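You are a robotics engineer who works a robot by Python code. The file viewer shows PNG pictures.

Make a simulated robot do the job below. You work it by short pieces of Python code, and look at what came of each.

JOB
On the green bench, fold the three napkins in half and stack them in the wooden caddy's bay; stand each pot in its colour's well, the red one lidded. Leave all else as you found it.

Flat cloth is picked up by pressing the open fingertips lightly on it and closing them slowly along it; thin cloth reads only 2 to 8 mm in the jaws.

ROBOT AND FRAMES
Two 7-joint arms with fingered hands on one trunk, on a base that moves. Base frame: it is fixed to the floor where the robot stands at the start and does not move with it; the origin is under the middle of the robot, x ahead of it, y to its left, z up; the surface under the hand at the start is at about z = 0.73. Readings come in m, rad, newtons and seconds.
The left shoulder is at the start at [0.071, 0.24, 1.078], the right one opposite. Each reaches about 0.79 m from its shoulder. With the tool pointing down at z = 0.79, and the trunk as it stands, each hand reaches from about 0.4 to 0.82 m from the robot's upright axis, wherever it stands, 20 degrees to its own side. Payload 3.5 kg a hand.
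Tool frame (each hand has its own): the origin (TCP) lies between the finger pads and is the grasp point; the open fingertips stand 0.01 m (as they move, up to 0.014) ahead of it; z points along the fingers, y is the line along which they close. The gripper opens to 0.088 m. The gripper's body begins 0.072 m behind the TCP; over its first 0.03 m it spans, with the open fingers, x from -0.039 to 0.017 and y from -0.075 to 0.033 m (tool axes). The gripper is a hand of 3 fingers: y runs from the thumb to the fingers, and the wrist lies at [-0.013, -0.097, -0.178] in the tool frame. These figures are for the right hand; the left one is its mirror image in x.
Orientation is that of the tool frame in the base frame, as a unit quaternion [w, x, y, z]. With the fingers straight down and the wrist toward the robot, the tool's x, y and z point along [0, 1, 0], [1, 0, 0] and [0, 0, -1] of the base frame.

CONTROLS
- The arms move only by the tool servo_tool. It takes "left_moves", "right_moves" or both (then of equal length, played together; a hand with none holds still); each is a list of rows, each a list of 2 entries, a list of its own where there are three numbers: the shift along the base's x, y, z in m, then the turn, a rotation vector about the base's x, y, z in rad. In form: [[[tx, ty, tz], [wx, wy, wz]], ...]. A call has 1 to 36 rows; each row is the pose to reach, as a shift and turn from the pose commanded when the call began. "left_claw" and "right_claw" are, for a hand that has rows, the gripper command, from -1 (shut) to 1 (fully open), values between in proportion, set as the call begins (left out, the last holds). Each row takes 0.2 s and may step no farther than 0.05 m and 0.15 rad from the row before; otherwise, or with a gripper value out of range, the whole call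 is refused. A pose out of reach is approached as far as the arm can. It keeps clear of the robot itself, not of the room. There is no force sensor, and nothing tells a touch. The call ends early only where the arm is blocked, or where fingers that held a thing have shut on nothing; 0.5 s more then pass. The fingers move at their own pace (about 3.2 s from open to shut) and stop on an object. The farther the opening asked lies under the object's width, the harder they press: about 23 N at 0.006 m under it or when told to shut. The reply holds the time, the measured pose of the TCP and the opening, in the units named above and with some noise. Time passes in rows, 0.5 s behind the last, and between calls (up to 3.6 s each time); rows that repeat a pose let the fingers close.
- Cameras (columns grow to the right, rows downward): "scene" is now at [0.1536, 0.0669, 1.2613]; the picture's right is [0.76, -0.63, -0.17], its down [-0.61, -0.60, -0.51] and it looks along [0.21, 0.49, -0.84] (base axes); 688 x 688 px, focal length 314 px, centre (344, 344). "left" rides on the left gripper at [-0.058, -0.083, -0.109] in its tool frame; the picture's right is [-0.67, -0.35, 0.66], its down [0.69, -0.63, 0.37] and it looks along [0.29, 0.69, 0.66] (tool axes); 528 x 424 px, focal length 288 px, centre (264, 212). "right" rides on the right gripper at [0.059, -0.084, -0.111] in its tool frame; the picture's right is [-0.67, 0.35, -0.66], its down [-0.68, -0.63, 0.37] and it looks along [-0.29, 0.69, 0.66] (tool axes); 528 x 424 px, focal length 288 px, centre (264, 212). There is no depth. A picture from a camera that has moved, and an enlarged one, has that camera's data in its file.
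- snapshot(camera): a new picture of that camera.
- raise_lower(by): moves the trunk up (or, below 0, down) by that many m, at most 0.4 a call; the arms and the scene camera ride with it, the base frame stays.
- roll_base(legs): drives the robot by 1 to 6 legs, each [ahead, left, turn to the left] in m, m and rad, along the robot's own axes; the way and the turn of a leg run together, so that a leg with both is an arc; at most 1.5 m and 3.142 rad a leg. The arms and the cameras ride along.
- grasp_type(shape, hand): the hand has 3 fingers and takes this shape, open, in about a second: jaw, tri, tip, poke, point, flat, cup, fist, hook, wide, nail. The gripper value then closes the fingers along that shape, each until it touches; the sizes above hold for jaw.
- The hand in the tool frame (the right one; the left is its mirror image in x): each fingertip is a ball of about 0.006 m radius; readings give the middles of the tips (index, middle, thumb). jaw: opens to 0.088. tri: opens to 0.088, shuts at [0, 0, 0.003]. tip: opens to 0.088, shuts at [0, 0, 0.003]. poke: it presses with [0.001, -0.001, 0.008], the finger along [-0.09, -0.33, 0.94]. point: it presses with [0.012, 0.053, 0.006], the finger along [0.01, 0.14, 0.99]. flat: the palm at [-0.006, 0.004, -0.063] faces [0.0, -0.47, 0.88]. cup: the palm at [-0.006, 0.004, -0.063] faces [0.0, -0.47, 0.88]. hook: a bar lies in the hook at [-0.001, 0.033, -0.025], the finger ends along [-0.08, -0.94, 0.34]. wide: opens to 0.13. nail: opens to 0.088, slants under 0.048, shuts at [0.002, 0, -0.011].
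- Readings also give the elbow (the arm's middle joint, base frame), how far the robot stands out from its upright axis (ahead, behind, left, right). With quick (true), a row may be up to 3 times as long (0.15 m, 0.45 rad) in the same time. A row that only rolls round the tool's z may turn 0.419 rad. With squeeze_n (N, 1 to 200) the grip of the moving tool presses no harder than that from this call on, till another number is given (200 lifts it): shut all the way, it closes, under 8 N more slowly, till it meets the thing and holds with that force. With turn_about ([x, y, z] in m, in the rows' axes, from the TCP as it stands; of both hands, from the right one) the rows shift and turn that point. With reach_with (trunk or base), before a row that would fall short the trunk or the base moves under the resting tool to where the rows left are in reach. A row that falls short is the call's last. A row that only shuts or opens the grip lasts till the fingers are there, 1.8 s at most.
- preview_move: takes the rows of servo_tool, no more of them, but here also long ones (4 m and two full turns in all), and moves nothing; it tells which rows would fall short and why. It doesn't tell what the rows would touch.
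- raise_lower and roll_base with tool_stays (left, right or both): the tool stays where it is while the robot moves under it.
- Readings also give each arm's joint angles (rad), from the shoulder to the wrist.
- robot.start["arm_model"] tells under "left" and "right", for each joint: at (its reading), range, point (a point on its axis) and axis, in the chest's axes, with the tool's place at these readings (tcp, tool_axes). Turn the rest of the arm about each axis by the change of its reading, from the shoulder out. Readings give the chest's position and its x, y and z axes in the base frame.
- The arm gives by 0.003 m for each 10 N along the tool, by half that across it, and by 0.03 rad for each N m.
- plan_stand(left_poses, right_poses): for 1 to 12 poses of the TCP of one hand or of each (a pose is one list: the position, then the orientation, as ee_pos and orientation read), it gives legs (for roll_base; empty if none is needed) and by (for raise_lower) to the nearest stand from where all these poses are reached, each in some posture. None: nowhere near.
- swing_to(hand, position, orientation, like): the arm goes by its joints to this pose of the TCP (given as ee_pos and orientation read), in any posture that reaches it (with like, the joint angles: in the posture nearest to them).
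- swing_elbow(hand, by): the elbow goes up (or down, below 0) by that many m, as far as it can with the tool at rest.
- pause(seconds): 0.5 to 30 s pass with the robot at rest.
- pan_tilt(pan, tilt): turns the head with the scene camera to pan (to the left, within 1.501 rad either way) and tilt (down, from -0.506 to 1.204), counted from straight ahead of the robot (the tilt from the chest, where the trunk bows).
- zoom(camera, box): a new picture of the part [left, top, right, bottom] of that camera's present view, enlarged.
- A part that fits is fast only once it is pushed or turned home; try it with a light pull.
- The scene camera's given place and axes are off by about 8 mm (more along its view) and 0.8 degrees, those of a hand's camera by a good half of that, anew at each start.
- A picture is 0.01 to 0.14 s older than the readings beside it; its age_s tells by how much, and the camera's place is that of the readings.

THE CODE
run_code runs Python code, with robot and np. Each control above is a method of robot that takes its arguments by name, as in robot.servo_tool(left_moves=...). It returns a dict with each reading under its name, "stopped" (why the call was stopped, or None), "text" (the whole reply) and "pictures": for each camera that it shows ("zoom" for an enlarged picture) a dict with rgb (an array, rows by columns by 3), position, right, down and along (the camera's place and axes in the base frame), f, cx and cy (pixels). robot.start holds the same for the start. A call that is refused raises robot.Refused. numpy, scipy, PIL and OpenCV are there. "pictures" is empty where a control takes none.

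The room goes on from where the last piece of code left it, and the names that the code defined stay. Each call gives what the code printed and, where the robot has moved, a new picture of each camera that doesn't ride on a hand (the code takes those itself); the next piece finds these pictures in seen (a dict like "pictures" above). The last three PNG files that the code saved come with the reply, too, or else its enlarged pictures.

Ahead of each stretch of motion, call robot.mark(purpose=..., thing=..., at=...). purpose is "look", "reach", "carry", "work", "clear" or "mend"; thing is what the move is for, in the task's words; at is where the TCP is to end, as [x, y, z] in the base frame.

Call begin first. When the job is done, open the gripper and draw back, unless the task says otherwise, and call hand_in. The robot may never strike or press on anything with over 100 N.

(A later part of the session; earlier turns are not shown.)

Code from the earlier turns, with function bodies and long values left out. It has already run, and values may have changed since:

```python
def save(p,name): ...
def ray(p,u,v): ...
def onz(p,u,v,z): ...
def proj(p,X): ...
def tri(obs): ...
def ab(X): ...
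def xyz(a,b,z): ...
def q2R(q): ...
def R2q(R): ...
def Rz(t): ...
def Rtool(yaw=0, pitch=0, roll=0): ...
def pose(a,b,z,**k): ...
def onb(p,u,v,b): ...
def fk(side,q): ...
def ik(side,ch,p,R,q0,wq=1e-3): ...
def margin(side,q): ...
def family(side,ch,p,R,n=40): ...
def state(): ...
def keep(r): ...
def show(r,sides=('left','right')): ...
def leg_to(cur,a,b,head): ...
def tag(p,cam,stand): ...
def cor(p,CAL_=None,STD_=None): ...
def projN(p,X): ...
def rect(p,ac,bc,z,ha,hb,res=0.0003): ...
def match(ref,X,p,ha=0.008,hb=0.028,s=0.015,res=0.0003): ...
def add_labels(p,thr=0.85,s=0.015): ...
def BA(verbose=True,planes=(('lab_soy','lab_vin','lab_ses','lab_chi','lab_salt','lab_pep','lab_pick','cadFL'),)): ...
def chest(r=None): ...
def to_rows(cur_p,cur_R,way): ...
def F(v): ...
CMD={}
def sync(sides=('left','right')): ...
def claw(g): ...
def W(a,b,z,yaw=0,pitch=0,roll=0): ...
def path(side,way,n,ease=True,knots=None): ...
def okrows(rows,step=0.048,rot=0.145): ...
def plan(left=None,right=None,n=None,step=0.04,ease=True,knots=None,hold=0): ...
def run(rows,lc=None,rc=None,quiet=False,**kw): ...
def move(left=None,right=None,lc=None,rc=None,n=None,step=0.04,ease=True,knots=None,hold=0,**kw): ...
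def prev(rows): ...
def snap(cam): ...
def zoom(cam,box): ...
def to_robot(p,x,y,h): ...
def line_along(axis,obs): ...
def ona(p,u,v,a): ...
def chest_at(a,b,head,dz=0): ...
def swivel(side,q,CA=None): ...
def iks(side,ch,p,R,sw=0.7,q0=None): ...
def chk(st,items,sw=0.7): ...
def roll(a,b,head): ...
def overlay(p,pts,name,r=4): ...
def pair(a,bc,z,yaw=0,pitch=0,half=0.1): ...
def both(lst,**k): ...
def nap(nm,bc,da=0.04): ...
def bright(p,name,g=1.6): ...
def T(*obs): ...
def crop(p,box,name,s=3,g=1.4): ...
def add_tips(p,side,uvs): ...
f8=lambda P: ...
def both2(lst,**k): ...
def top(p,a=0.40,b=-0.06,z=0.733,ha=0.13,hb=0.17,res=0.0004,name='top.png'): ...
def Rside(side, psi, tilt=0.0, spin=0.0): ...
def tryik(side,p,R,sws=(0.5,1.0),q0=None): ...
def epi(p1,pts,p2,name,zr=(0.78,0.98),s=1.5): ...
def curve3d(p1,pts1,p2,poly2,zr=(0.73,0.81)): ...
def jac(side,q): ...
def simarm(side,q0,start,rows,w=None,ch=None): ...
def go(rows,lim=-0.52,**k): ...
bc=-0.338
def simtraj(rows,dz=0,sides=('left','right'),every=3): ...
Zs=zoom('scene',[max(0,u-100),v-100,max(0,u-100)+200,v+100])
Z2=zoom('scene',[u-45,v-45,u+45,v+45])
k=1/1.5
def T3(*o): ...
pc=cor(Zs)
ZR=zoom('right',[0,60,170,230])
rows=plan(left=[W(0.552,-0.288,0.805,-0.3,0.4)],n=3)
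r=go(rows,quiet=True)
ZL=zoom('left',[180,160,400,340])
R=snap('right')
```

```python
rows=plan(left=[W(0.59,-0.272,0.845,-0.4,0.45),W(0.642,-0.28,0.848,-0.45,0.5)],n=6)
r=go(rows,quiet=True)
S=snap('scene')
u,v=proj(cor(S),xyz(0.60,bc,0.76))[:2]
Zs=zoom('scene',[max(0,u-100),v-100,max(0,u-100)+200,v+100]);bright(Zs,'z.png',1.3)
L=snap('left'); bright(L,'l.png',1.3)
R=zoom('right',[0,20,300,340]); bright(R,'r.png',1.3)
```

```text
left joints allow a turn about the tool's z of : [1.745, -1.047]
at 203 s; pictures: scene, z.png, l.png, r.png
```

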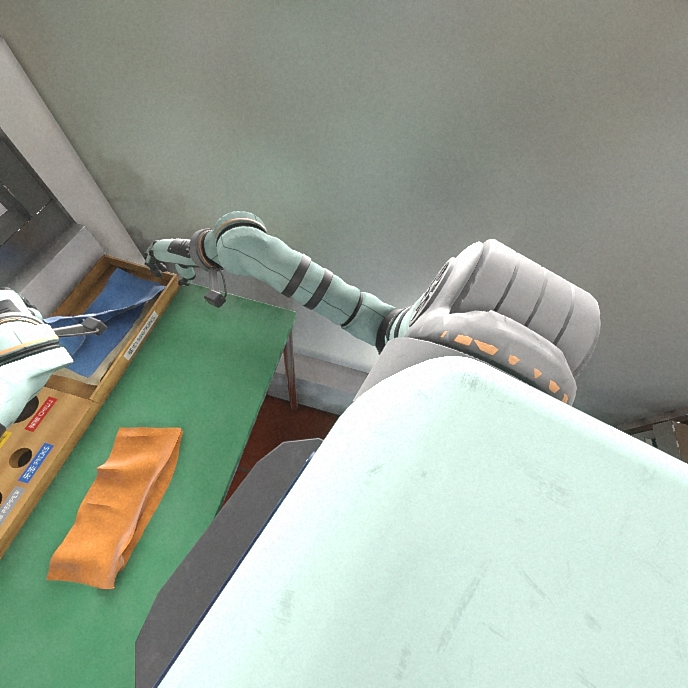

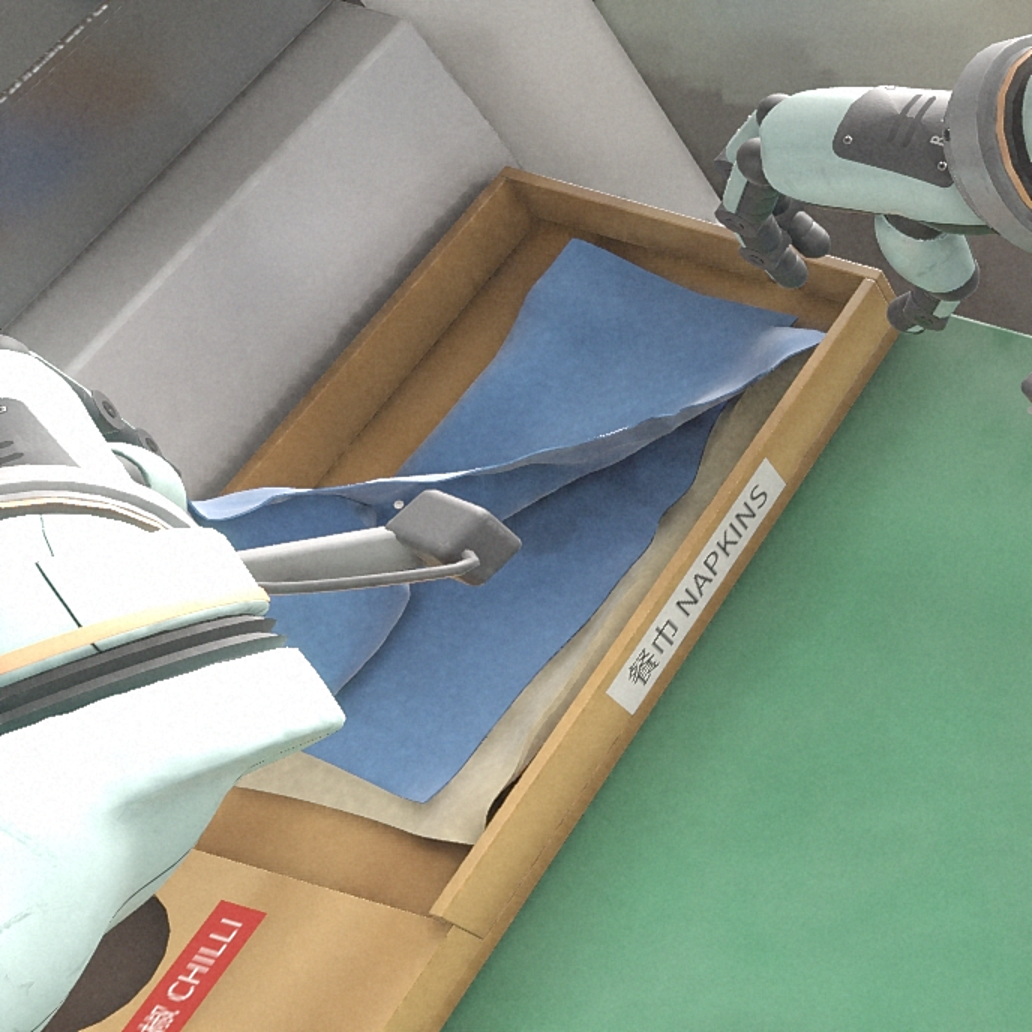

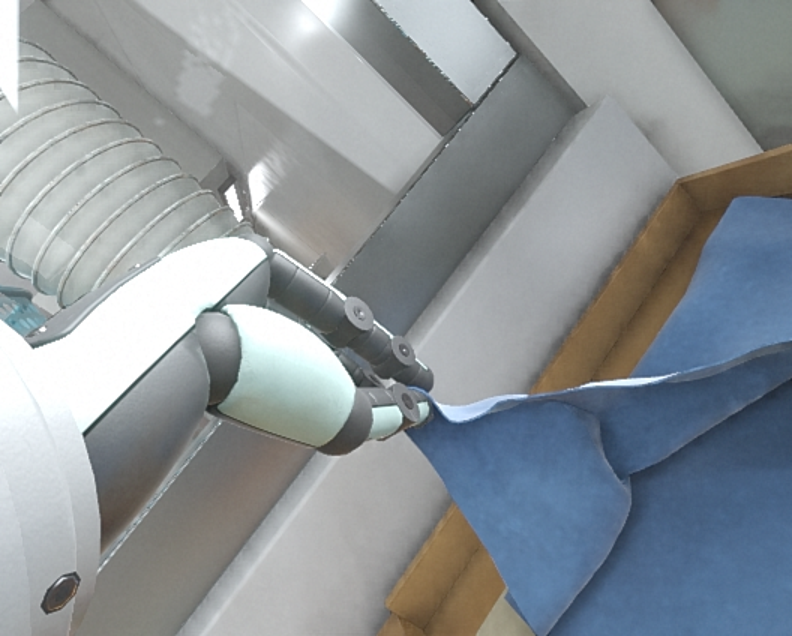

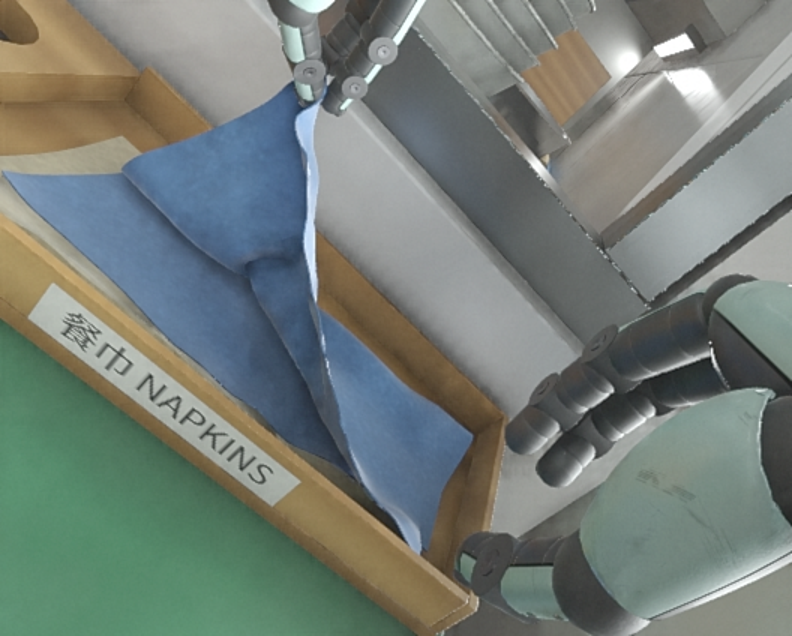

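```python
print(np.round(ab(onz(cor(R),122*k,168*k,0.75)),3),np.round(ab(onz(cor(R),250*k,272*k,0.75)),3))
rows=plan(left=[W(0.655,-0.292,0.877,-0.5,0.5),W(0.682,-0.302,0.866,-0.55,0.55)],n=5)
r=go(rows,quiet=True)
S=snap('scene')
u,v=proj(cor(S),xyz(0.60,bc,0.76))[:2]
Zs=zoom('scene',[max(0,u-100),v-100,max(0,u-100)+200,v+100]);bright(Zs,'z.png',1.3)
L=snap('left'); bright(L,'l.png',1.3)
R=zoom('right',[0,20,300,340]); bright(R,'r.png',1.3)
```

```text
[ 0.623 -0.24   0.75 ] [ 0.633 -0.31   0.75 ]
left joints allow a turn about the tool's z of : [1.222, -0.698]
at 204 s; pictures: scene, z.png, l.png, r.png
```

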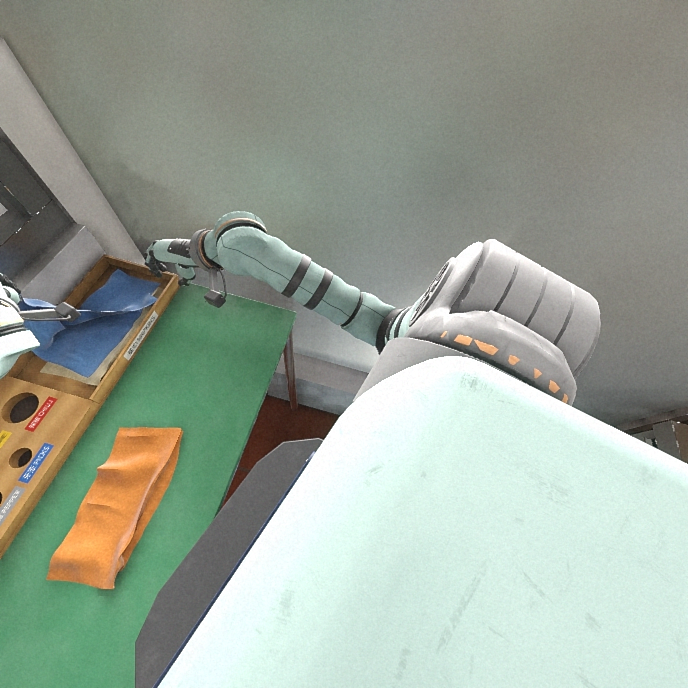

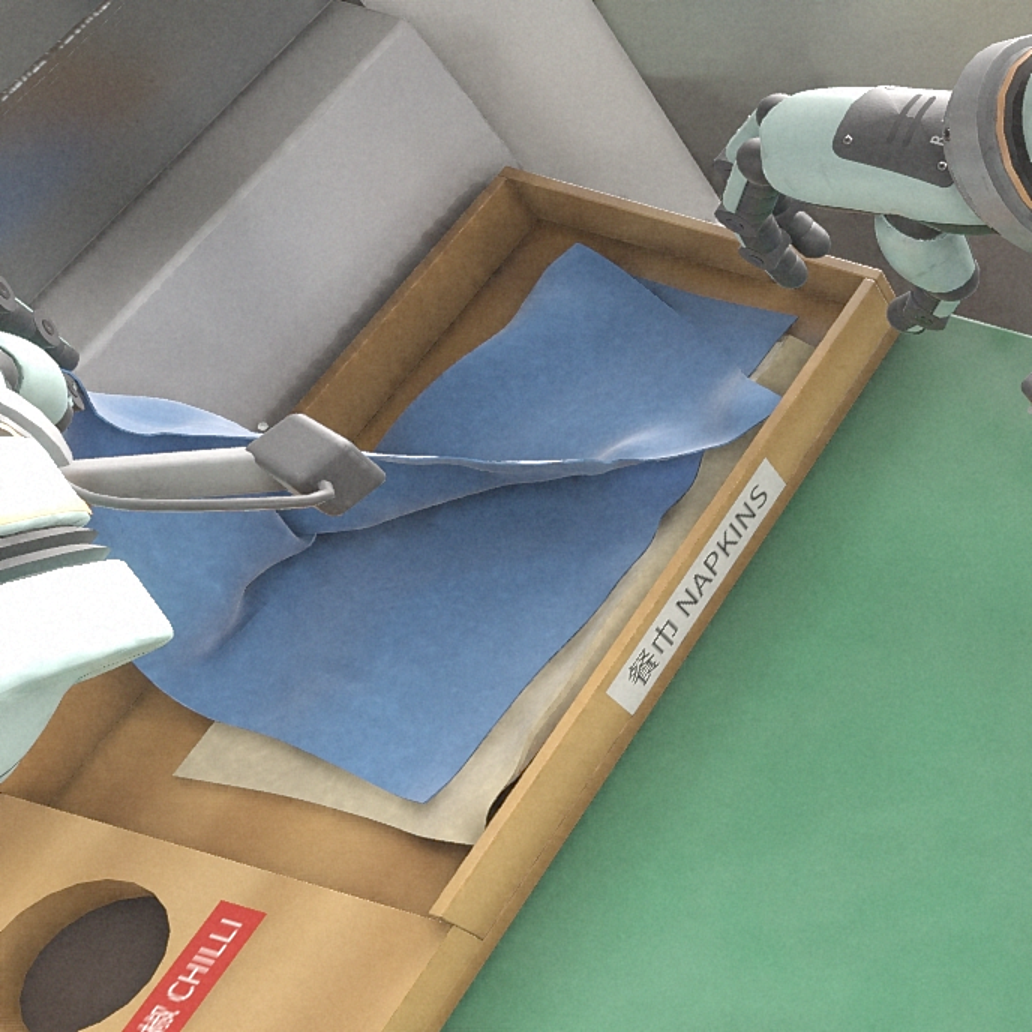

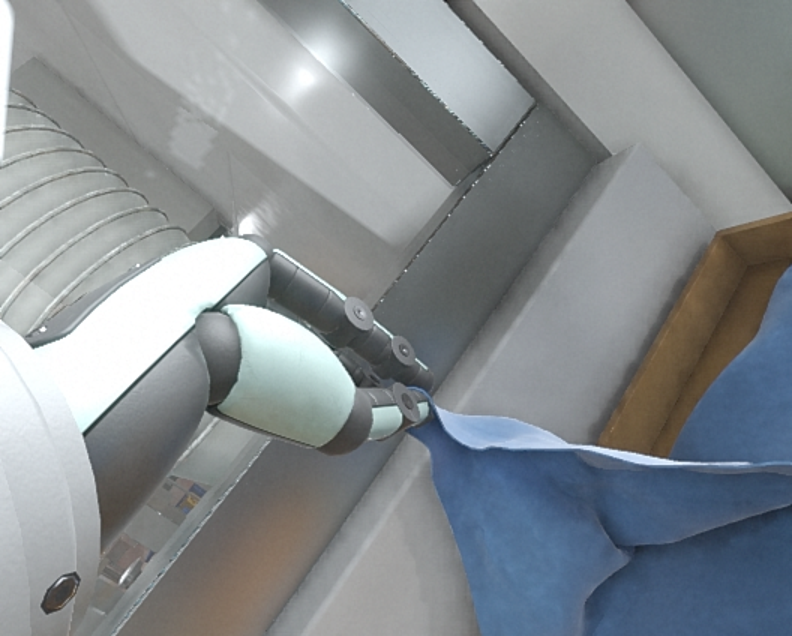

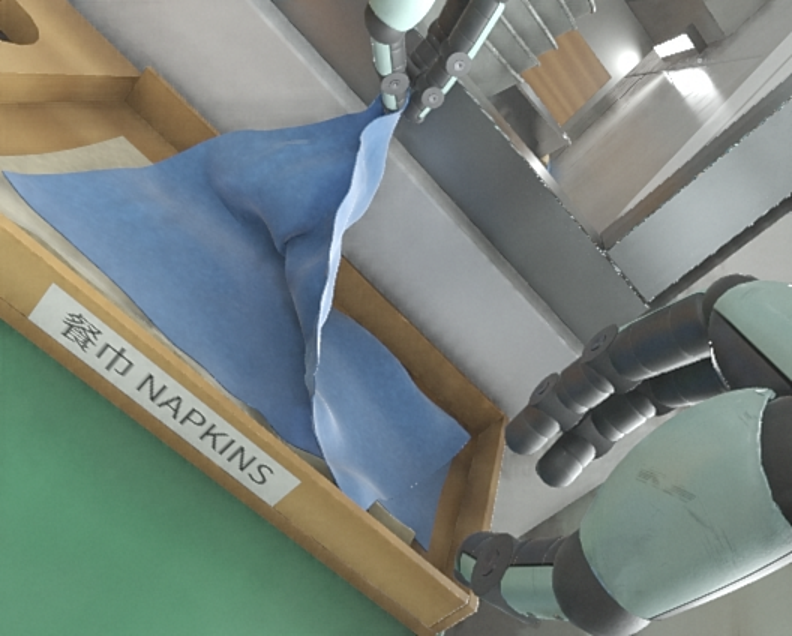

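```python
u,v=proj(cor(S),xyz(0.56,-0.41,0.755))[:2]
Z2=zoom('scene',[u-32,v-32,u+32,v+32]);bright(Z2,'z.png',1.4)
ZR=zoom('right',[100,195,220,305]);bright(ZR,'zr.png',1.4)
```

```text
at 204 s; pictures: z.png, zr.png
```

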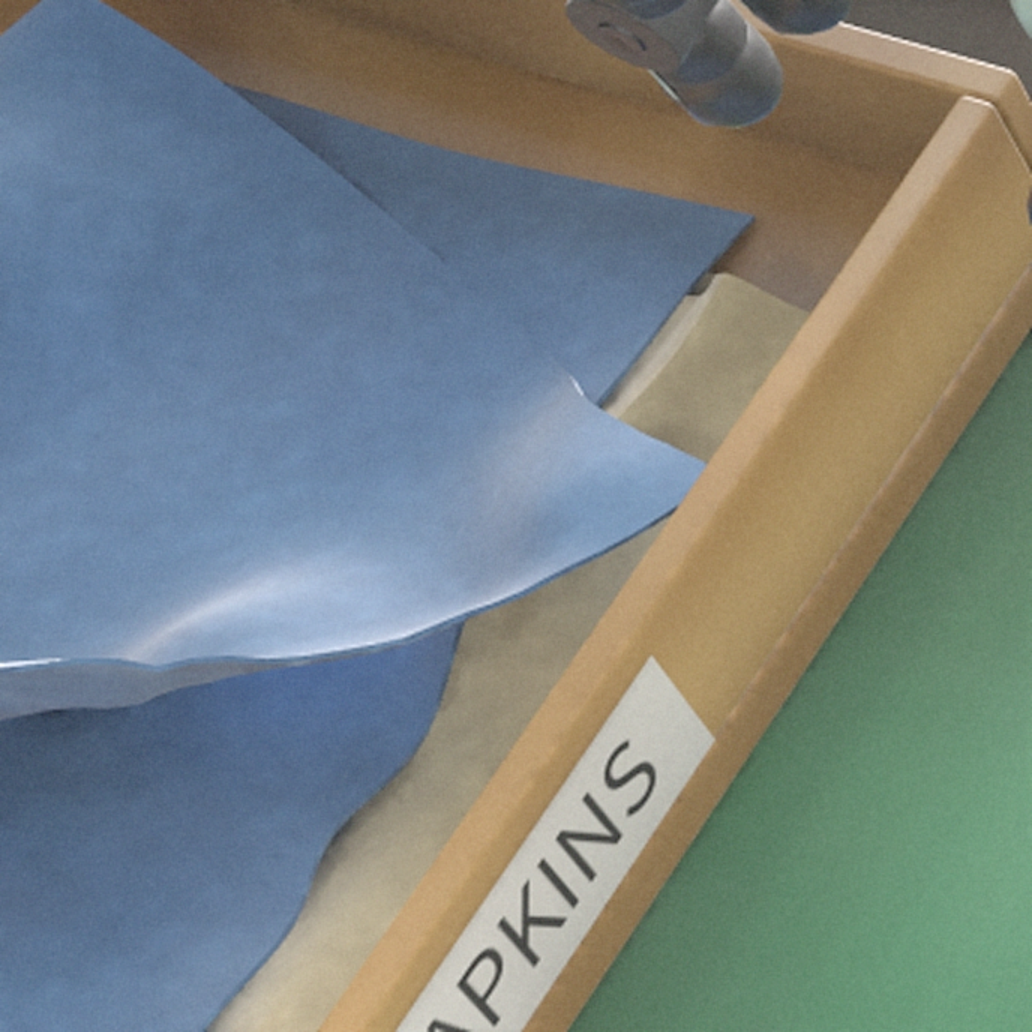

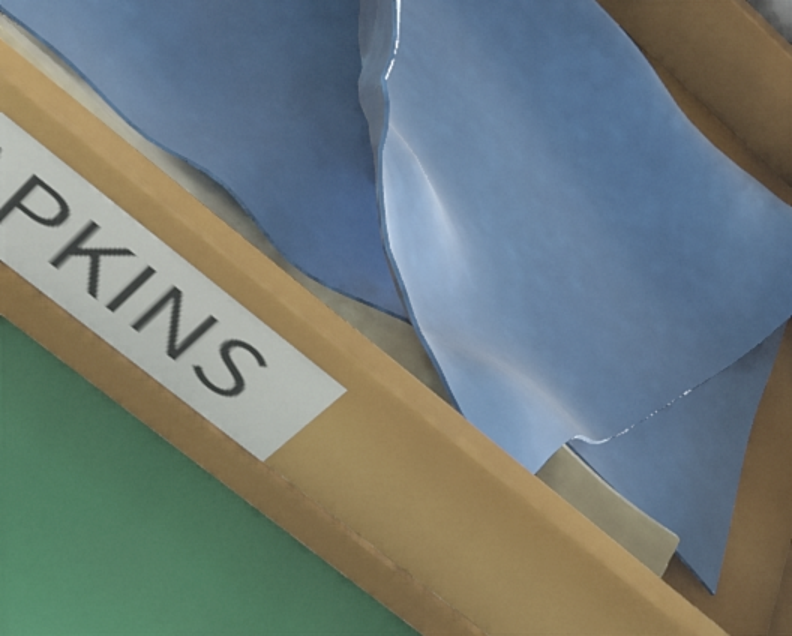

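```python
sc=lambda L_:[(u*k,v*k) for u,v in L_]
print('top edge');E=curve3d(Z2,sc([(675,508),(600,550),(520,592),(460,617),(380,645),(280,658),(160,664),(40,660)]),ZR,sc([(480,440),(462,412),(430,360),(410,320),(390,265),(381,210),(383,140),(387,85),(398,30),(400,0)]))
print('side');curve3d(Z2,sc([(700,463),(650,438),(610,413),(580,390),(540,345),(440,260),(300,140)]),ZR,sc([(515,495),(535,473),(570,438),(598,443),(640,422),(720,372),(790,318)]));
print('hemR');T3((Z2,753,216),(ZR,714,594))
print('label TR');T3((Z2,651,657),(ZR,346,391))
print('beige ridge end');T3((Z2,720,273),(ZR,680,540))
```

```text
top edge
(450, 339) [ 0.541  -0.4161  0.758 ] 3.0
(400, 367) [ 0.5507 -0.41    0.752 ] 0.2
(347, 395) [ 0.5586 -0.4022  0.749 ] 0.2
(307, 411) [ 0.565  -0.3972  0.747 ] 0.3
(253, 430) [ 0.5509 -0.3782  0.774 ] 0.1
(187, 439) [ 0.5694 -0.3773  0.763 ] 0.2
(107, 443) [ 0.5789 -0.3701  0.767 ] 0.2
(27, 440) [ 0.5861 -0.3629  0.7745] 0.0
side
(467, 309) [ 0.5485 -0.428   0.749 ] 0.2
(433, 292) [ 0.5576 -0.4302  0.7475] 0.2
(407, 275) [ 0.5634 -0.4313  0.749 ] 0.3
(387, 260) [ 0.5735 -0.4364  0.743 ] 0.3
(360, 230) [ 0.585  -0.4431  0.7395] 0.4
(293, 173) [ 0.6056 -0.4518  0.7385] 0.4
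(200, 93) [ 0.6294 -0.4609  0.7435] 0.5
hemR
[ 0.5737 -0.4746  0.7358] 1.1
label TR
[ 0.5333 -0.3956  0.7556] 0.2
beige ridge end
[ 0.5622 -0.4568  0.7495] 1.7
at 204 s; pictures: none, as the robot has not moved
```

```python
def hand_pts(side,p,R):
    s=1 if side=='right' else -1
    L_=[((0,0,0),0.012),((0,0.025,-0.035),0.018),((0,-0.03,-0.04),0.02),((0,0.015,-0.07),0.03),((-0.01,-0.04,-0.085),0.033),((-0.012,-0.06,-0.125),0.04),((-0.013,-0.097,-0.178),0.055),((0.059,-0.09,-0.118),0.02),((0.03,-0.09,-0.145),0.015)]
    return np.array([p+R@np.array([s*x,y,z]) for (x,y,z),r in L_]),np.array([r for _,r in L_])
def hclear(Lp,Rp):
    a,ra=hand_pts('left',*Lp);b,rb=hand_pts('right',*Rp)
    d=np.linalg.norm(a[:,None]-b[None],axis=2)-ra[:,None]-rb[None];i=np.unravel_index(d.argmin(),d.shape);return round(d.min(),3),i
for y in (-0.5,-0.35,-0.2):
    print(y,hclear(CMD['left'],W(0.581,-0.373,0.762,y,0.38)),hclear(CMD['left'],W(0.565,-0.365,0.80,y,0.38)))
rows=plan(right=[W(0.535,-0.385,0.825,-0.2,0.4),W(0.568,-0.368,0.788,-0.35,0.38),W(0.581,-0.373,0.762,-0.35,0.38)],n=8)
simtraj(rows,0,('right',),2);prev(rows)
```

```text
-0.5 (np.float64(0.029), (np.int64(7), np.int64(6))) (np.float64(0.023), (np.int64(7), np.int64(5)))
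-0.35 (np.float64(0.044), (np.int64(7), np.int64(6))) (np.float64(0.035), (np.int64(7), np.int64(5)))
-0.2 (np.float64(0.059), (np.int64(7), np.int64(5))) (np.float64(0.047), (np.int64(7), np.int64(5)))
right 0 [ 0.481 -0.416  0.856] [ 0.27  0.41 -0.07  1.94  0.75 -1.14  0.33] [ 0.051 -0.411  0.885] m 0.57
right 2 [ 0.516 -0.396  0.839] [ 0.33  0.26 -0.1   1.84  0.5  -1.11  0.41] [ 0.083 -0.371  0.875] m 0.66
right 4 [ 0.553 -0.373  0.809] [ 0.4   0.07 -0.11  1.65  0.14 -1.04  0.55] [ 0.116 -0.32   0.873] m 0.47
right 6 [ 0.575 -0.371  0.774] [ 0.46  0.02 -0.1   1.45 -0.04 -0.91  0.63] [ 0.136 -0.308  0.88 ] m 0.42
right 7 [ 0.581 -0.373  0.762] [ 0.48  0.03 -0.1   1.38 -0.06 -0.86  0.64] [ 0.141 -0.31   0.882] m 0.43
every row is in reach
right fingertips at the last pose, as now bent (base frame): [[0.696, -0.129, 0.766], [0.696, -0.143, 0.766], [0.659, -0.135, 0.753]]
at 204 s; pictures: scene
```

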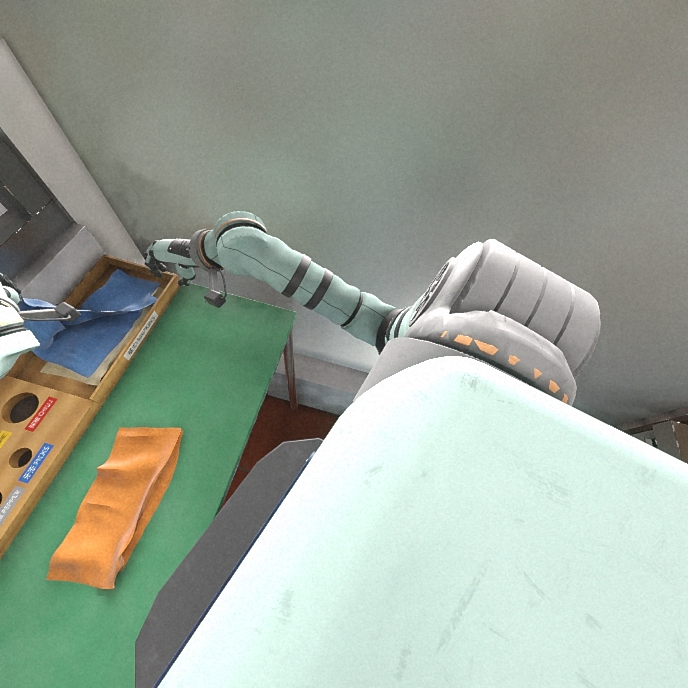

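```python
robot.mark(purpose='mend',thing='blue napkin',at=F(xyz(0.583,-0.371,0.7635)))
rows=plan(right=[W(0.535,-0.385,0.825,-0.2,0.4),W(0.572,-0.367,0.79,-0.4,0.35),W(0.583,-0.371,0.7635,-0.4,0.35)],n=8)
r=go(rows,rc=claw(0.022))
ZR=zoom('right',[130,170,350,350]);bright(ZR,'zr.png',1.4)
ZL=zoom('left',[330,220,528,400]);bright(ZL,'zl.png',1.4)
```

```text
right elbow min b -0.409 end q [ 0.5  -0.01 -0.09  1.37 -0.11 -0.92  0.7 ]
right rows 8 err mm [-0.1 -0.3  0.1] tips [[0.0052, 0.0171, 0.003], [-0.0093, 0.0163, 0.0042], [0.001, -0.0173, 0.0022]]
right ab [ 0.5829 -0.3713  0.7636] yaw,pitch,roll [-0.4    0.353 -0.004] gap 0.0216 elbow [ 0.15  -0.36   0.897] q [0.553, 0.222, -0.377, 1.377, -0.012, -1.012, 1.054]
t 206.2 base [ 0.0417 -0.0323] -0.308 chest [ 0.0493 -0.0368  1.1604] [0.9894, 0.0649, -0.1296] out [0.71, 0.26, 0.3, 0.35]
right joints allow a turn about the tool's z of : [0.349, -1.047]
at 206 s; pictures: scene, zr.png, zl.png
```

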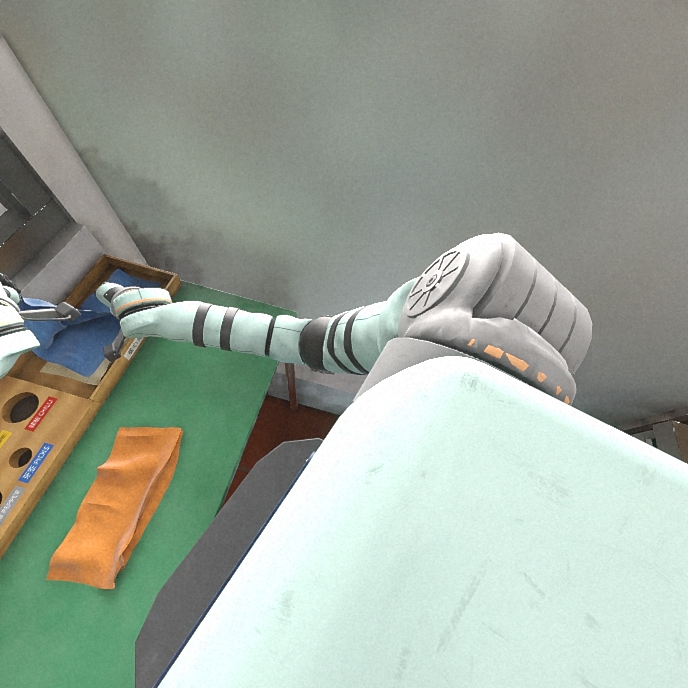

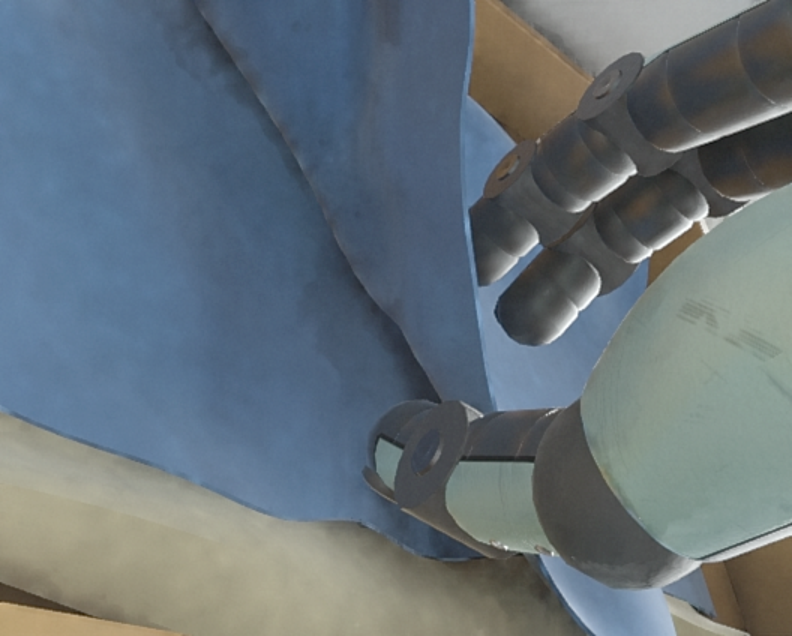

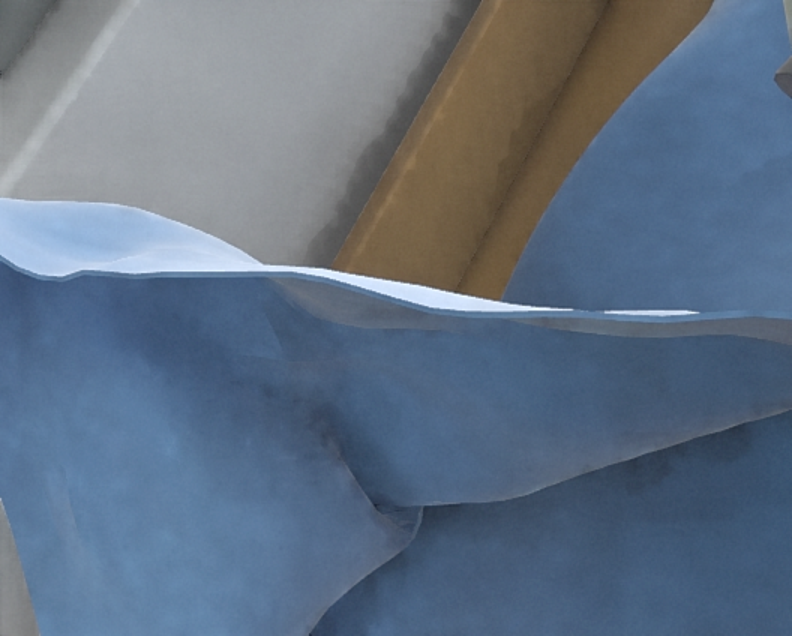

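```python
r=run({'right':[[[0,0,-0.001],[0,0,0]],[[0,0,-0.002],[0,0,0]],[[0,0,-0.002],[0,0,0]],[[0,0,-0.002],[0,0,0]]]},rc=-1,quiet=True)
print(r['right_finger_gap'],r['right_fingertips'],r['time_s'])
if r['right_finger_gap']>0.004:
    r=run({'right':[[[0,0,0],[0,0,0]]]*1},quiet=True);print(r['right_finger_gap'])
Lp=W(0.688,-0.277,0.84,-0.5,0.55);Rp=W(0.606,-0.396,0.779,-0.25,0.4)
print(hclear(Lp,Rp))
rows=plan(left=[Lp],right=[Rp],n=4)
r=go(rows,quiet=True)
S=snap('scene')
u,v=proj(cor(S),xyz(0.60,bc,0.76))[:2]
Zs=zoom('scene',[max(0,u-100),v-100,max(0,u-100)+200,v+100]);bright(Zs,'z.png',1.3)
L=snap('left'); bright(L,'l.png',1.3)
R=snap('right'); bright(R,'r.png',1.3)
```

```text
right joints allow a turn about the tool's z of : [0.349, -1.047]
0.0 [[0.006, 0.0033, 0.0044], [-0.01, -0.0003, 0.0048], [0.0008, -0.0082, 0.0037]] 207.6
(np.float64(0.034), (np.int64(7), np.int64(7)))
right elbow min b -0.403 end q [ 0.63  0.36 -0.44  1.31  0.16 -0.81  0.89]
left joints allow a turn about the tool's z of : [1.222, -0.698]
right joints allow a turn about the tool's z of : [0.698, -0.698]
at 209 s; pictures: scene, z.png, l.png, r.png
```

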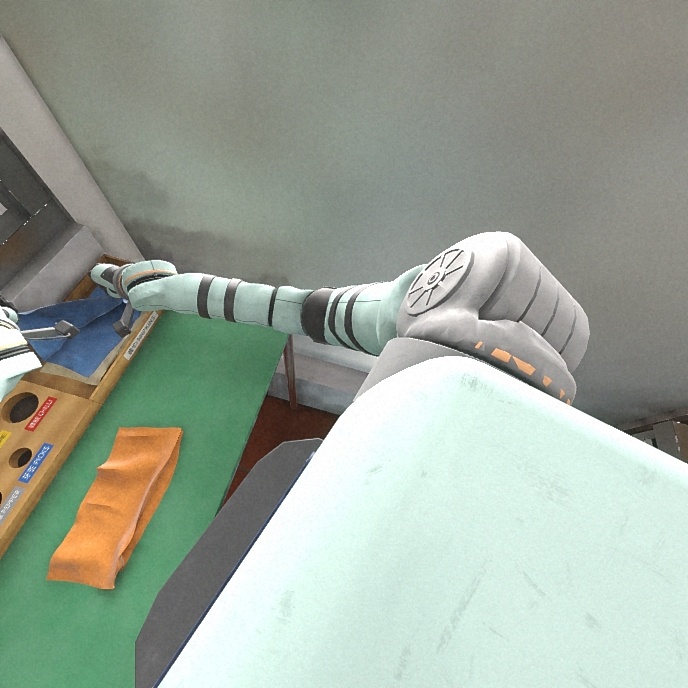

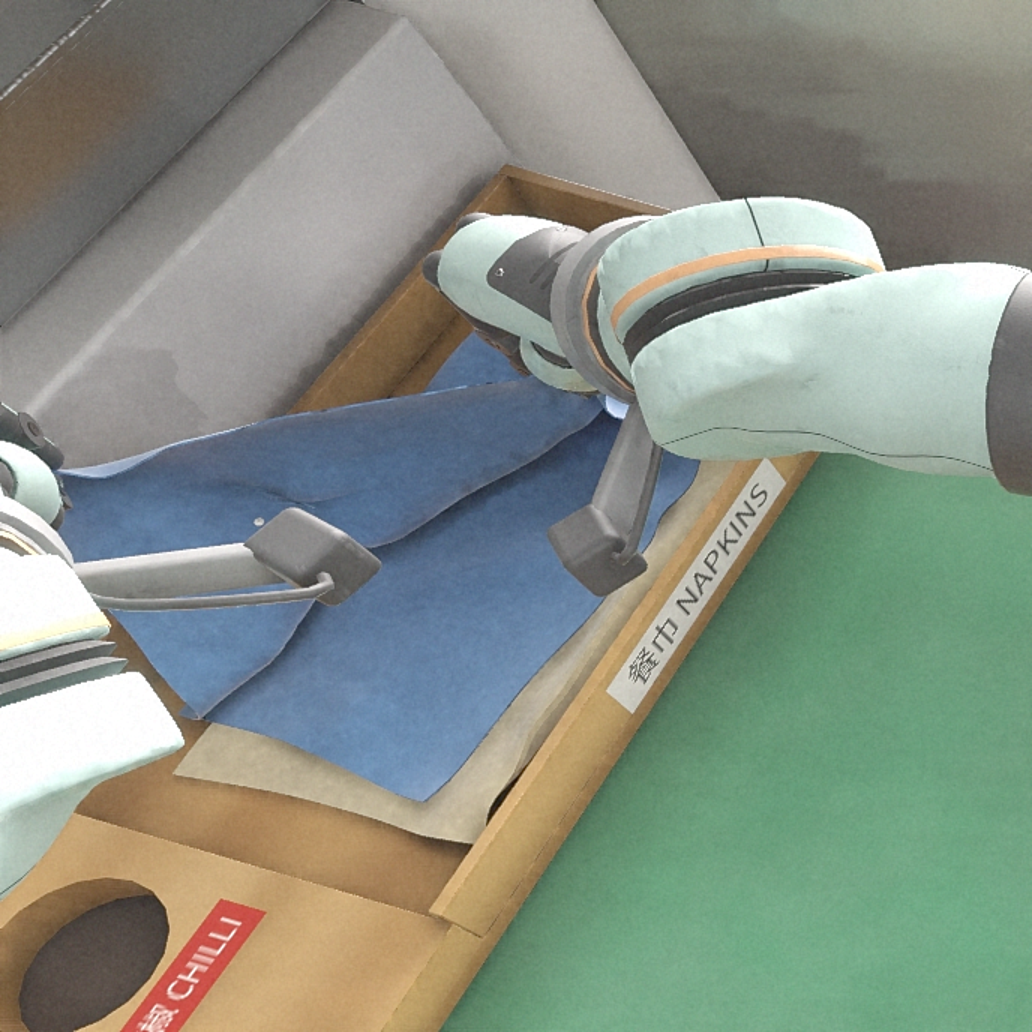

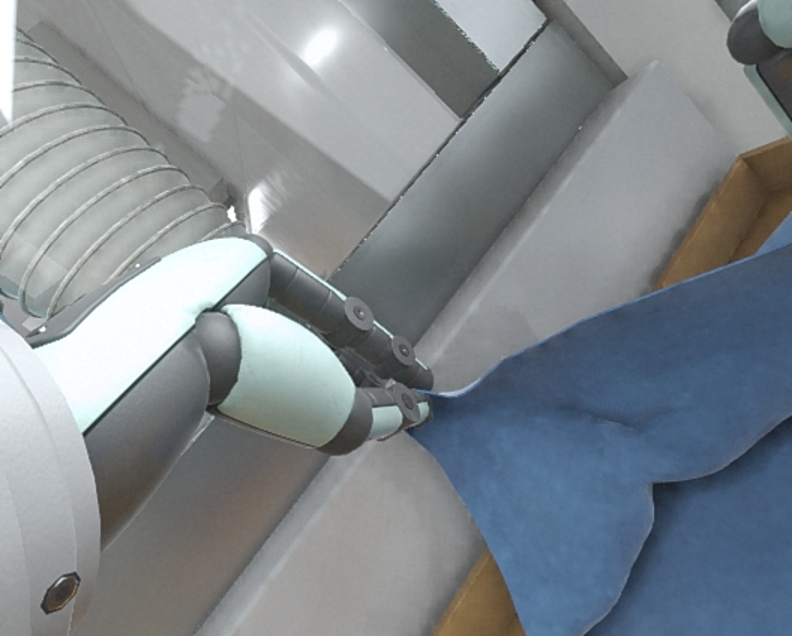

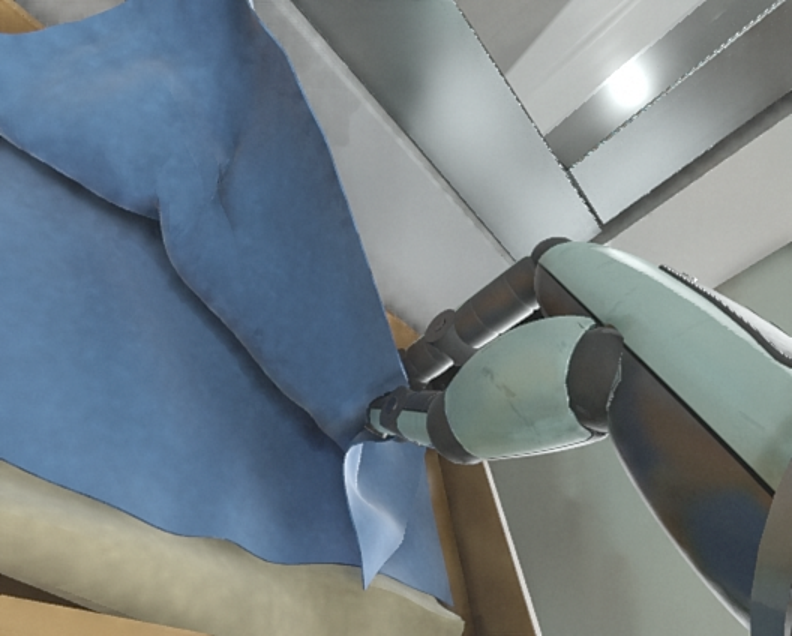

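```python
Ls=[W(0.705,-0.277,0.868,-0.45,0.6),W(0.716,-0.268,0.848,-0.45,0.65)];Rs=[W(0.634,-0.392,0.786,-0.2,0.45),W(0.64,-0.396,0.785,-0.2,0.45)]
for l_,r_ in zip(Ls,Rs): print(hclear(l_,r_),np.linalg.norm(l_[0]-r_[0]))
rows=plan(left=Ls,right=Rs,n=6,knots=[0,0.6,1])
r=go(rows,quiet=True)
S=snap('scene')
u,v=proj(cor(S),xyz(0.60,bc,0.76))[:2]
Zs=zoom('scene',[max(0,u-100),v-100,max(0,u-100)+200,v+100]);bright(Zs,'z.png',1.3)
L=snap('left'); bright(L,'l.png',1.3)
R=snap('right'); bright(R,'r.png',1.3)
```

```text
(np.float64(0.041), (np.int64(7), np.int64(7))) 0.15808225706890697
(np.float64(0.035), (np.int64(7), np.int64(7))) 0.16164467204334326
right elbow min b -0.403 end q [ 0.73  0.36 -0.47  1.15  0.15 -0.65  0.85]
left joints allow a turn about the tool's z of : [1.222, -0.524]
right joints allow a turn about the tool's z of : [0.698, -0.524]
at 212 s; pictures: scene, z.png, l.png, r.png
```

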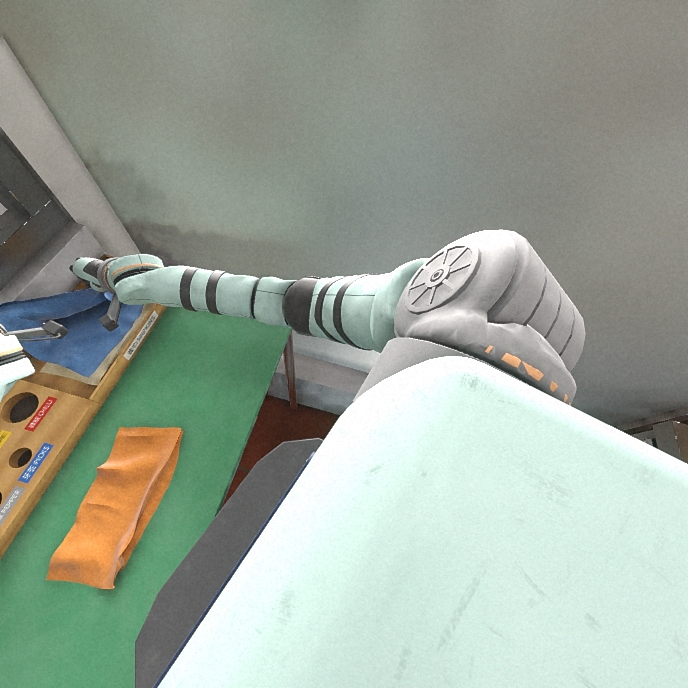

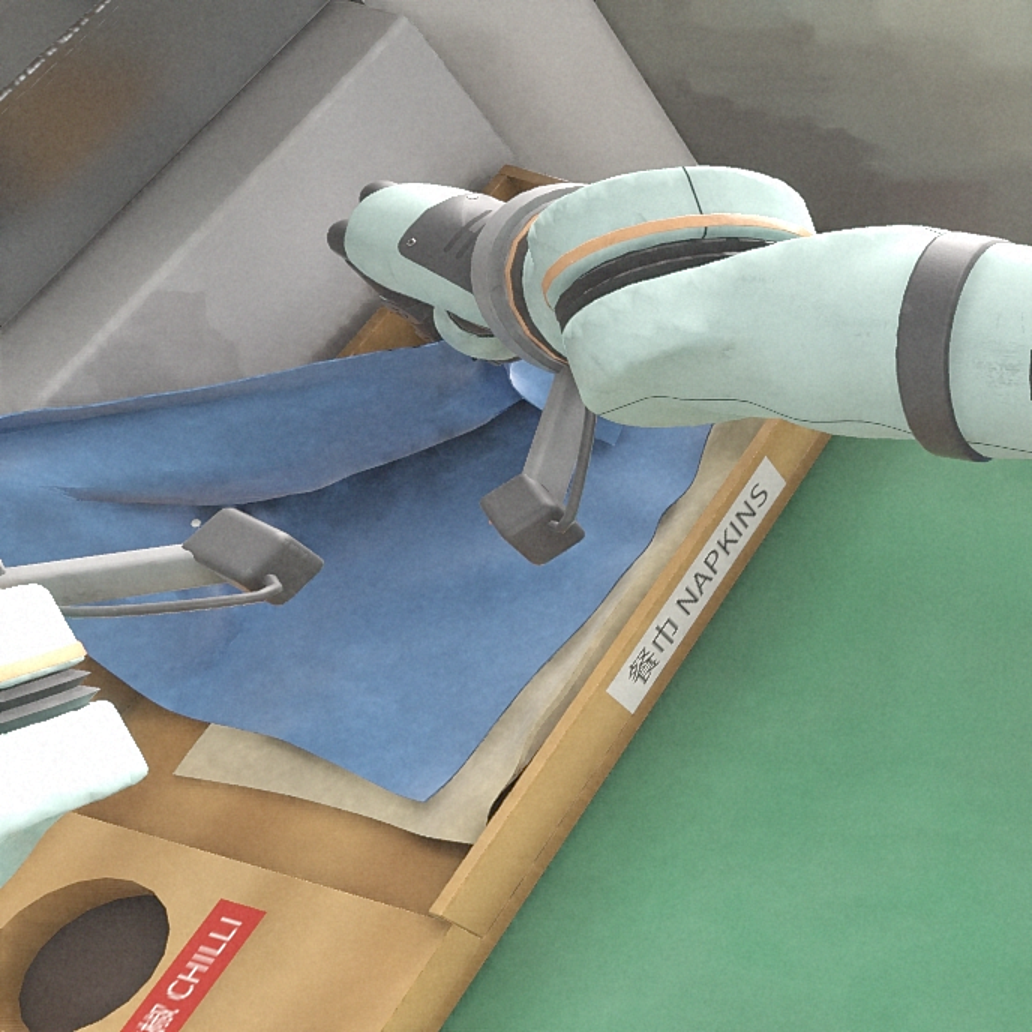

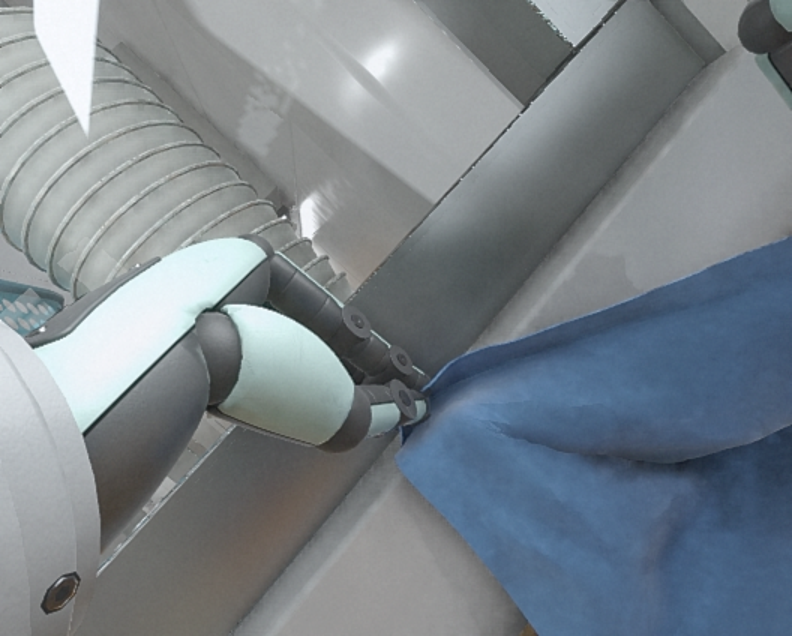

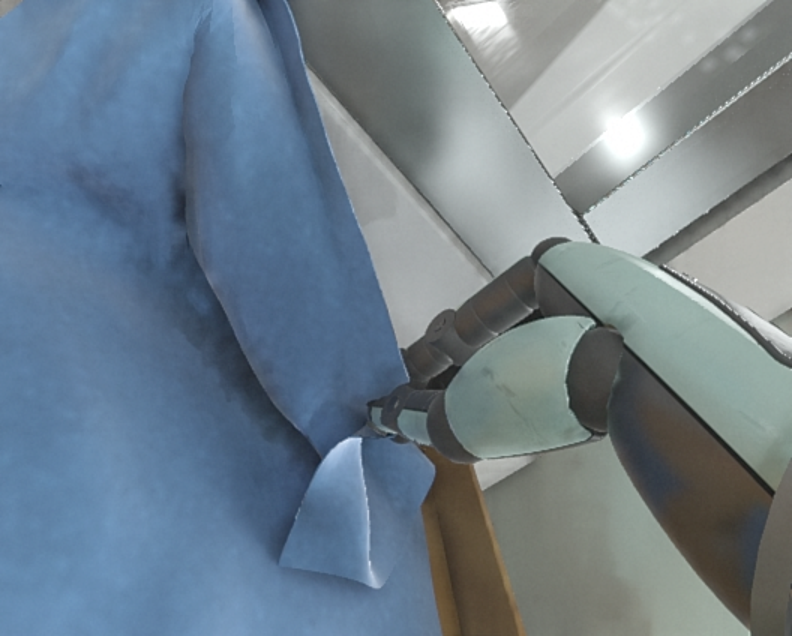

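```python
print(state()['left_fingertips'])
Ls=[W(0.70,-0.26,0.836,-0.4,0.6),W(0.672,-0.254,0.82,-0.35,0.55)];Rs=[W(0.642,-0.404,0.806,0.0,0.5),W(0.628,-0.408,0.815,0.2,0.55)]
for l_,r_ in zip(Ls,Rs): print(hclear(l_,r_),np.linalg.norm(l_[0]-r_[0]))
rows=plan(left=Ls,right=Rs,n=6,knots=[0,0.5,1])
r=go(rows,quiet=True)
S=snap('scene')
u,v=proj(cor(S),xyz(0.60,bc,0.76))[:2]
Zs=zoom('scene',[max(0,u-100),v-100,max(0,u-100)+200,v+100]);bright(Zs,'z.png',1.3)
L=snap('left'); bright(L,'l.png',1.3)
R=snap('right'); bright(R,'r.png',1.3)
print(state()['left_fingertips'])
```

```text
[[-0.0076, -0.0008, 0.0021], [0.0099, -0.0029, 0.0027], [-0.0011, -0.0074, 0.0023]]
(np.float64(0.056), (np.int64(7), np.int64(7))) 0.15811388300841897
(np.float64(0.083), (np.int64(7), np.int64(7))) 0.16024044433288373
right elbow min b -0.492 end q [ 0.94  0.76 -1.04  1.16  0.7  -0.08  0.52]
left joints allow a turn about the tool's z of : [1.745, -0.698]
right joints allow a turn about the tool's z of : [2.618, -1.047]
[[-0.0048, -0.0007, 0.0029], [0.0094, -0.001, 0.0027], [0.0001, -0.0048, 0.0018]]
at 213 s; pictures: scene, z.png, l.png, r.png
```

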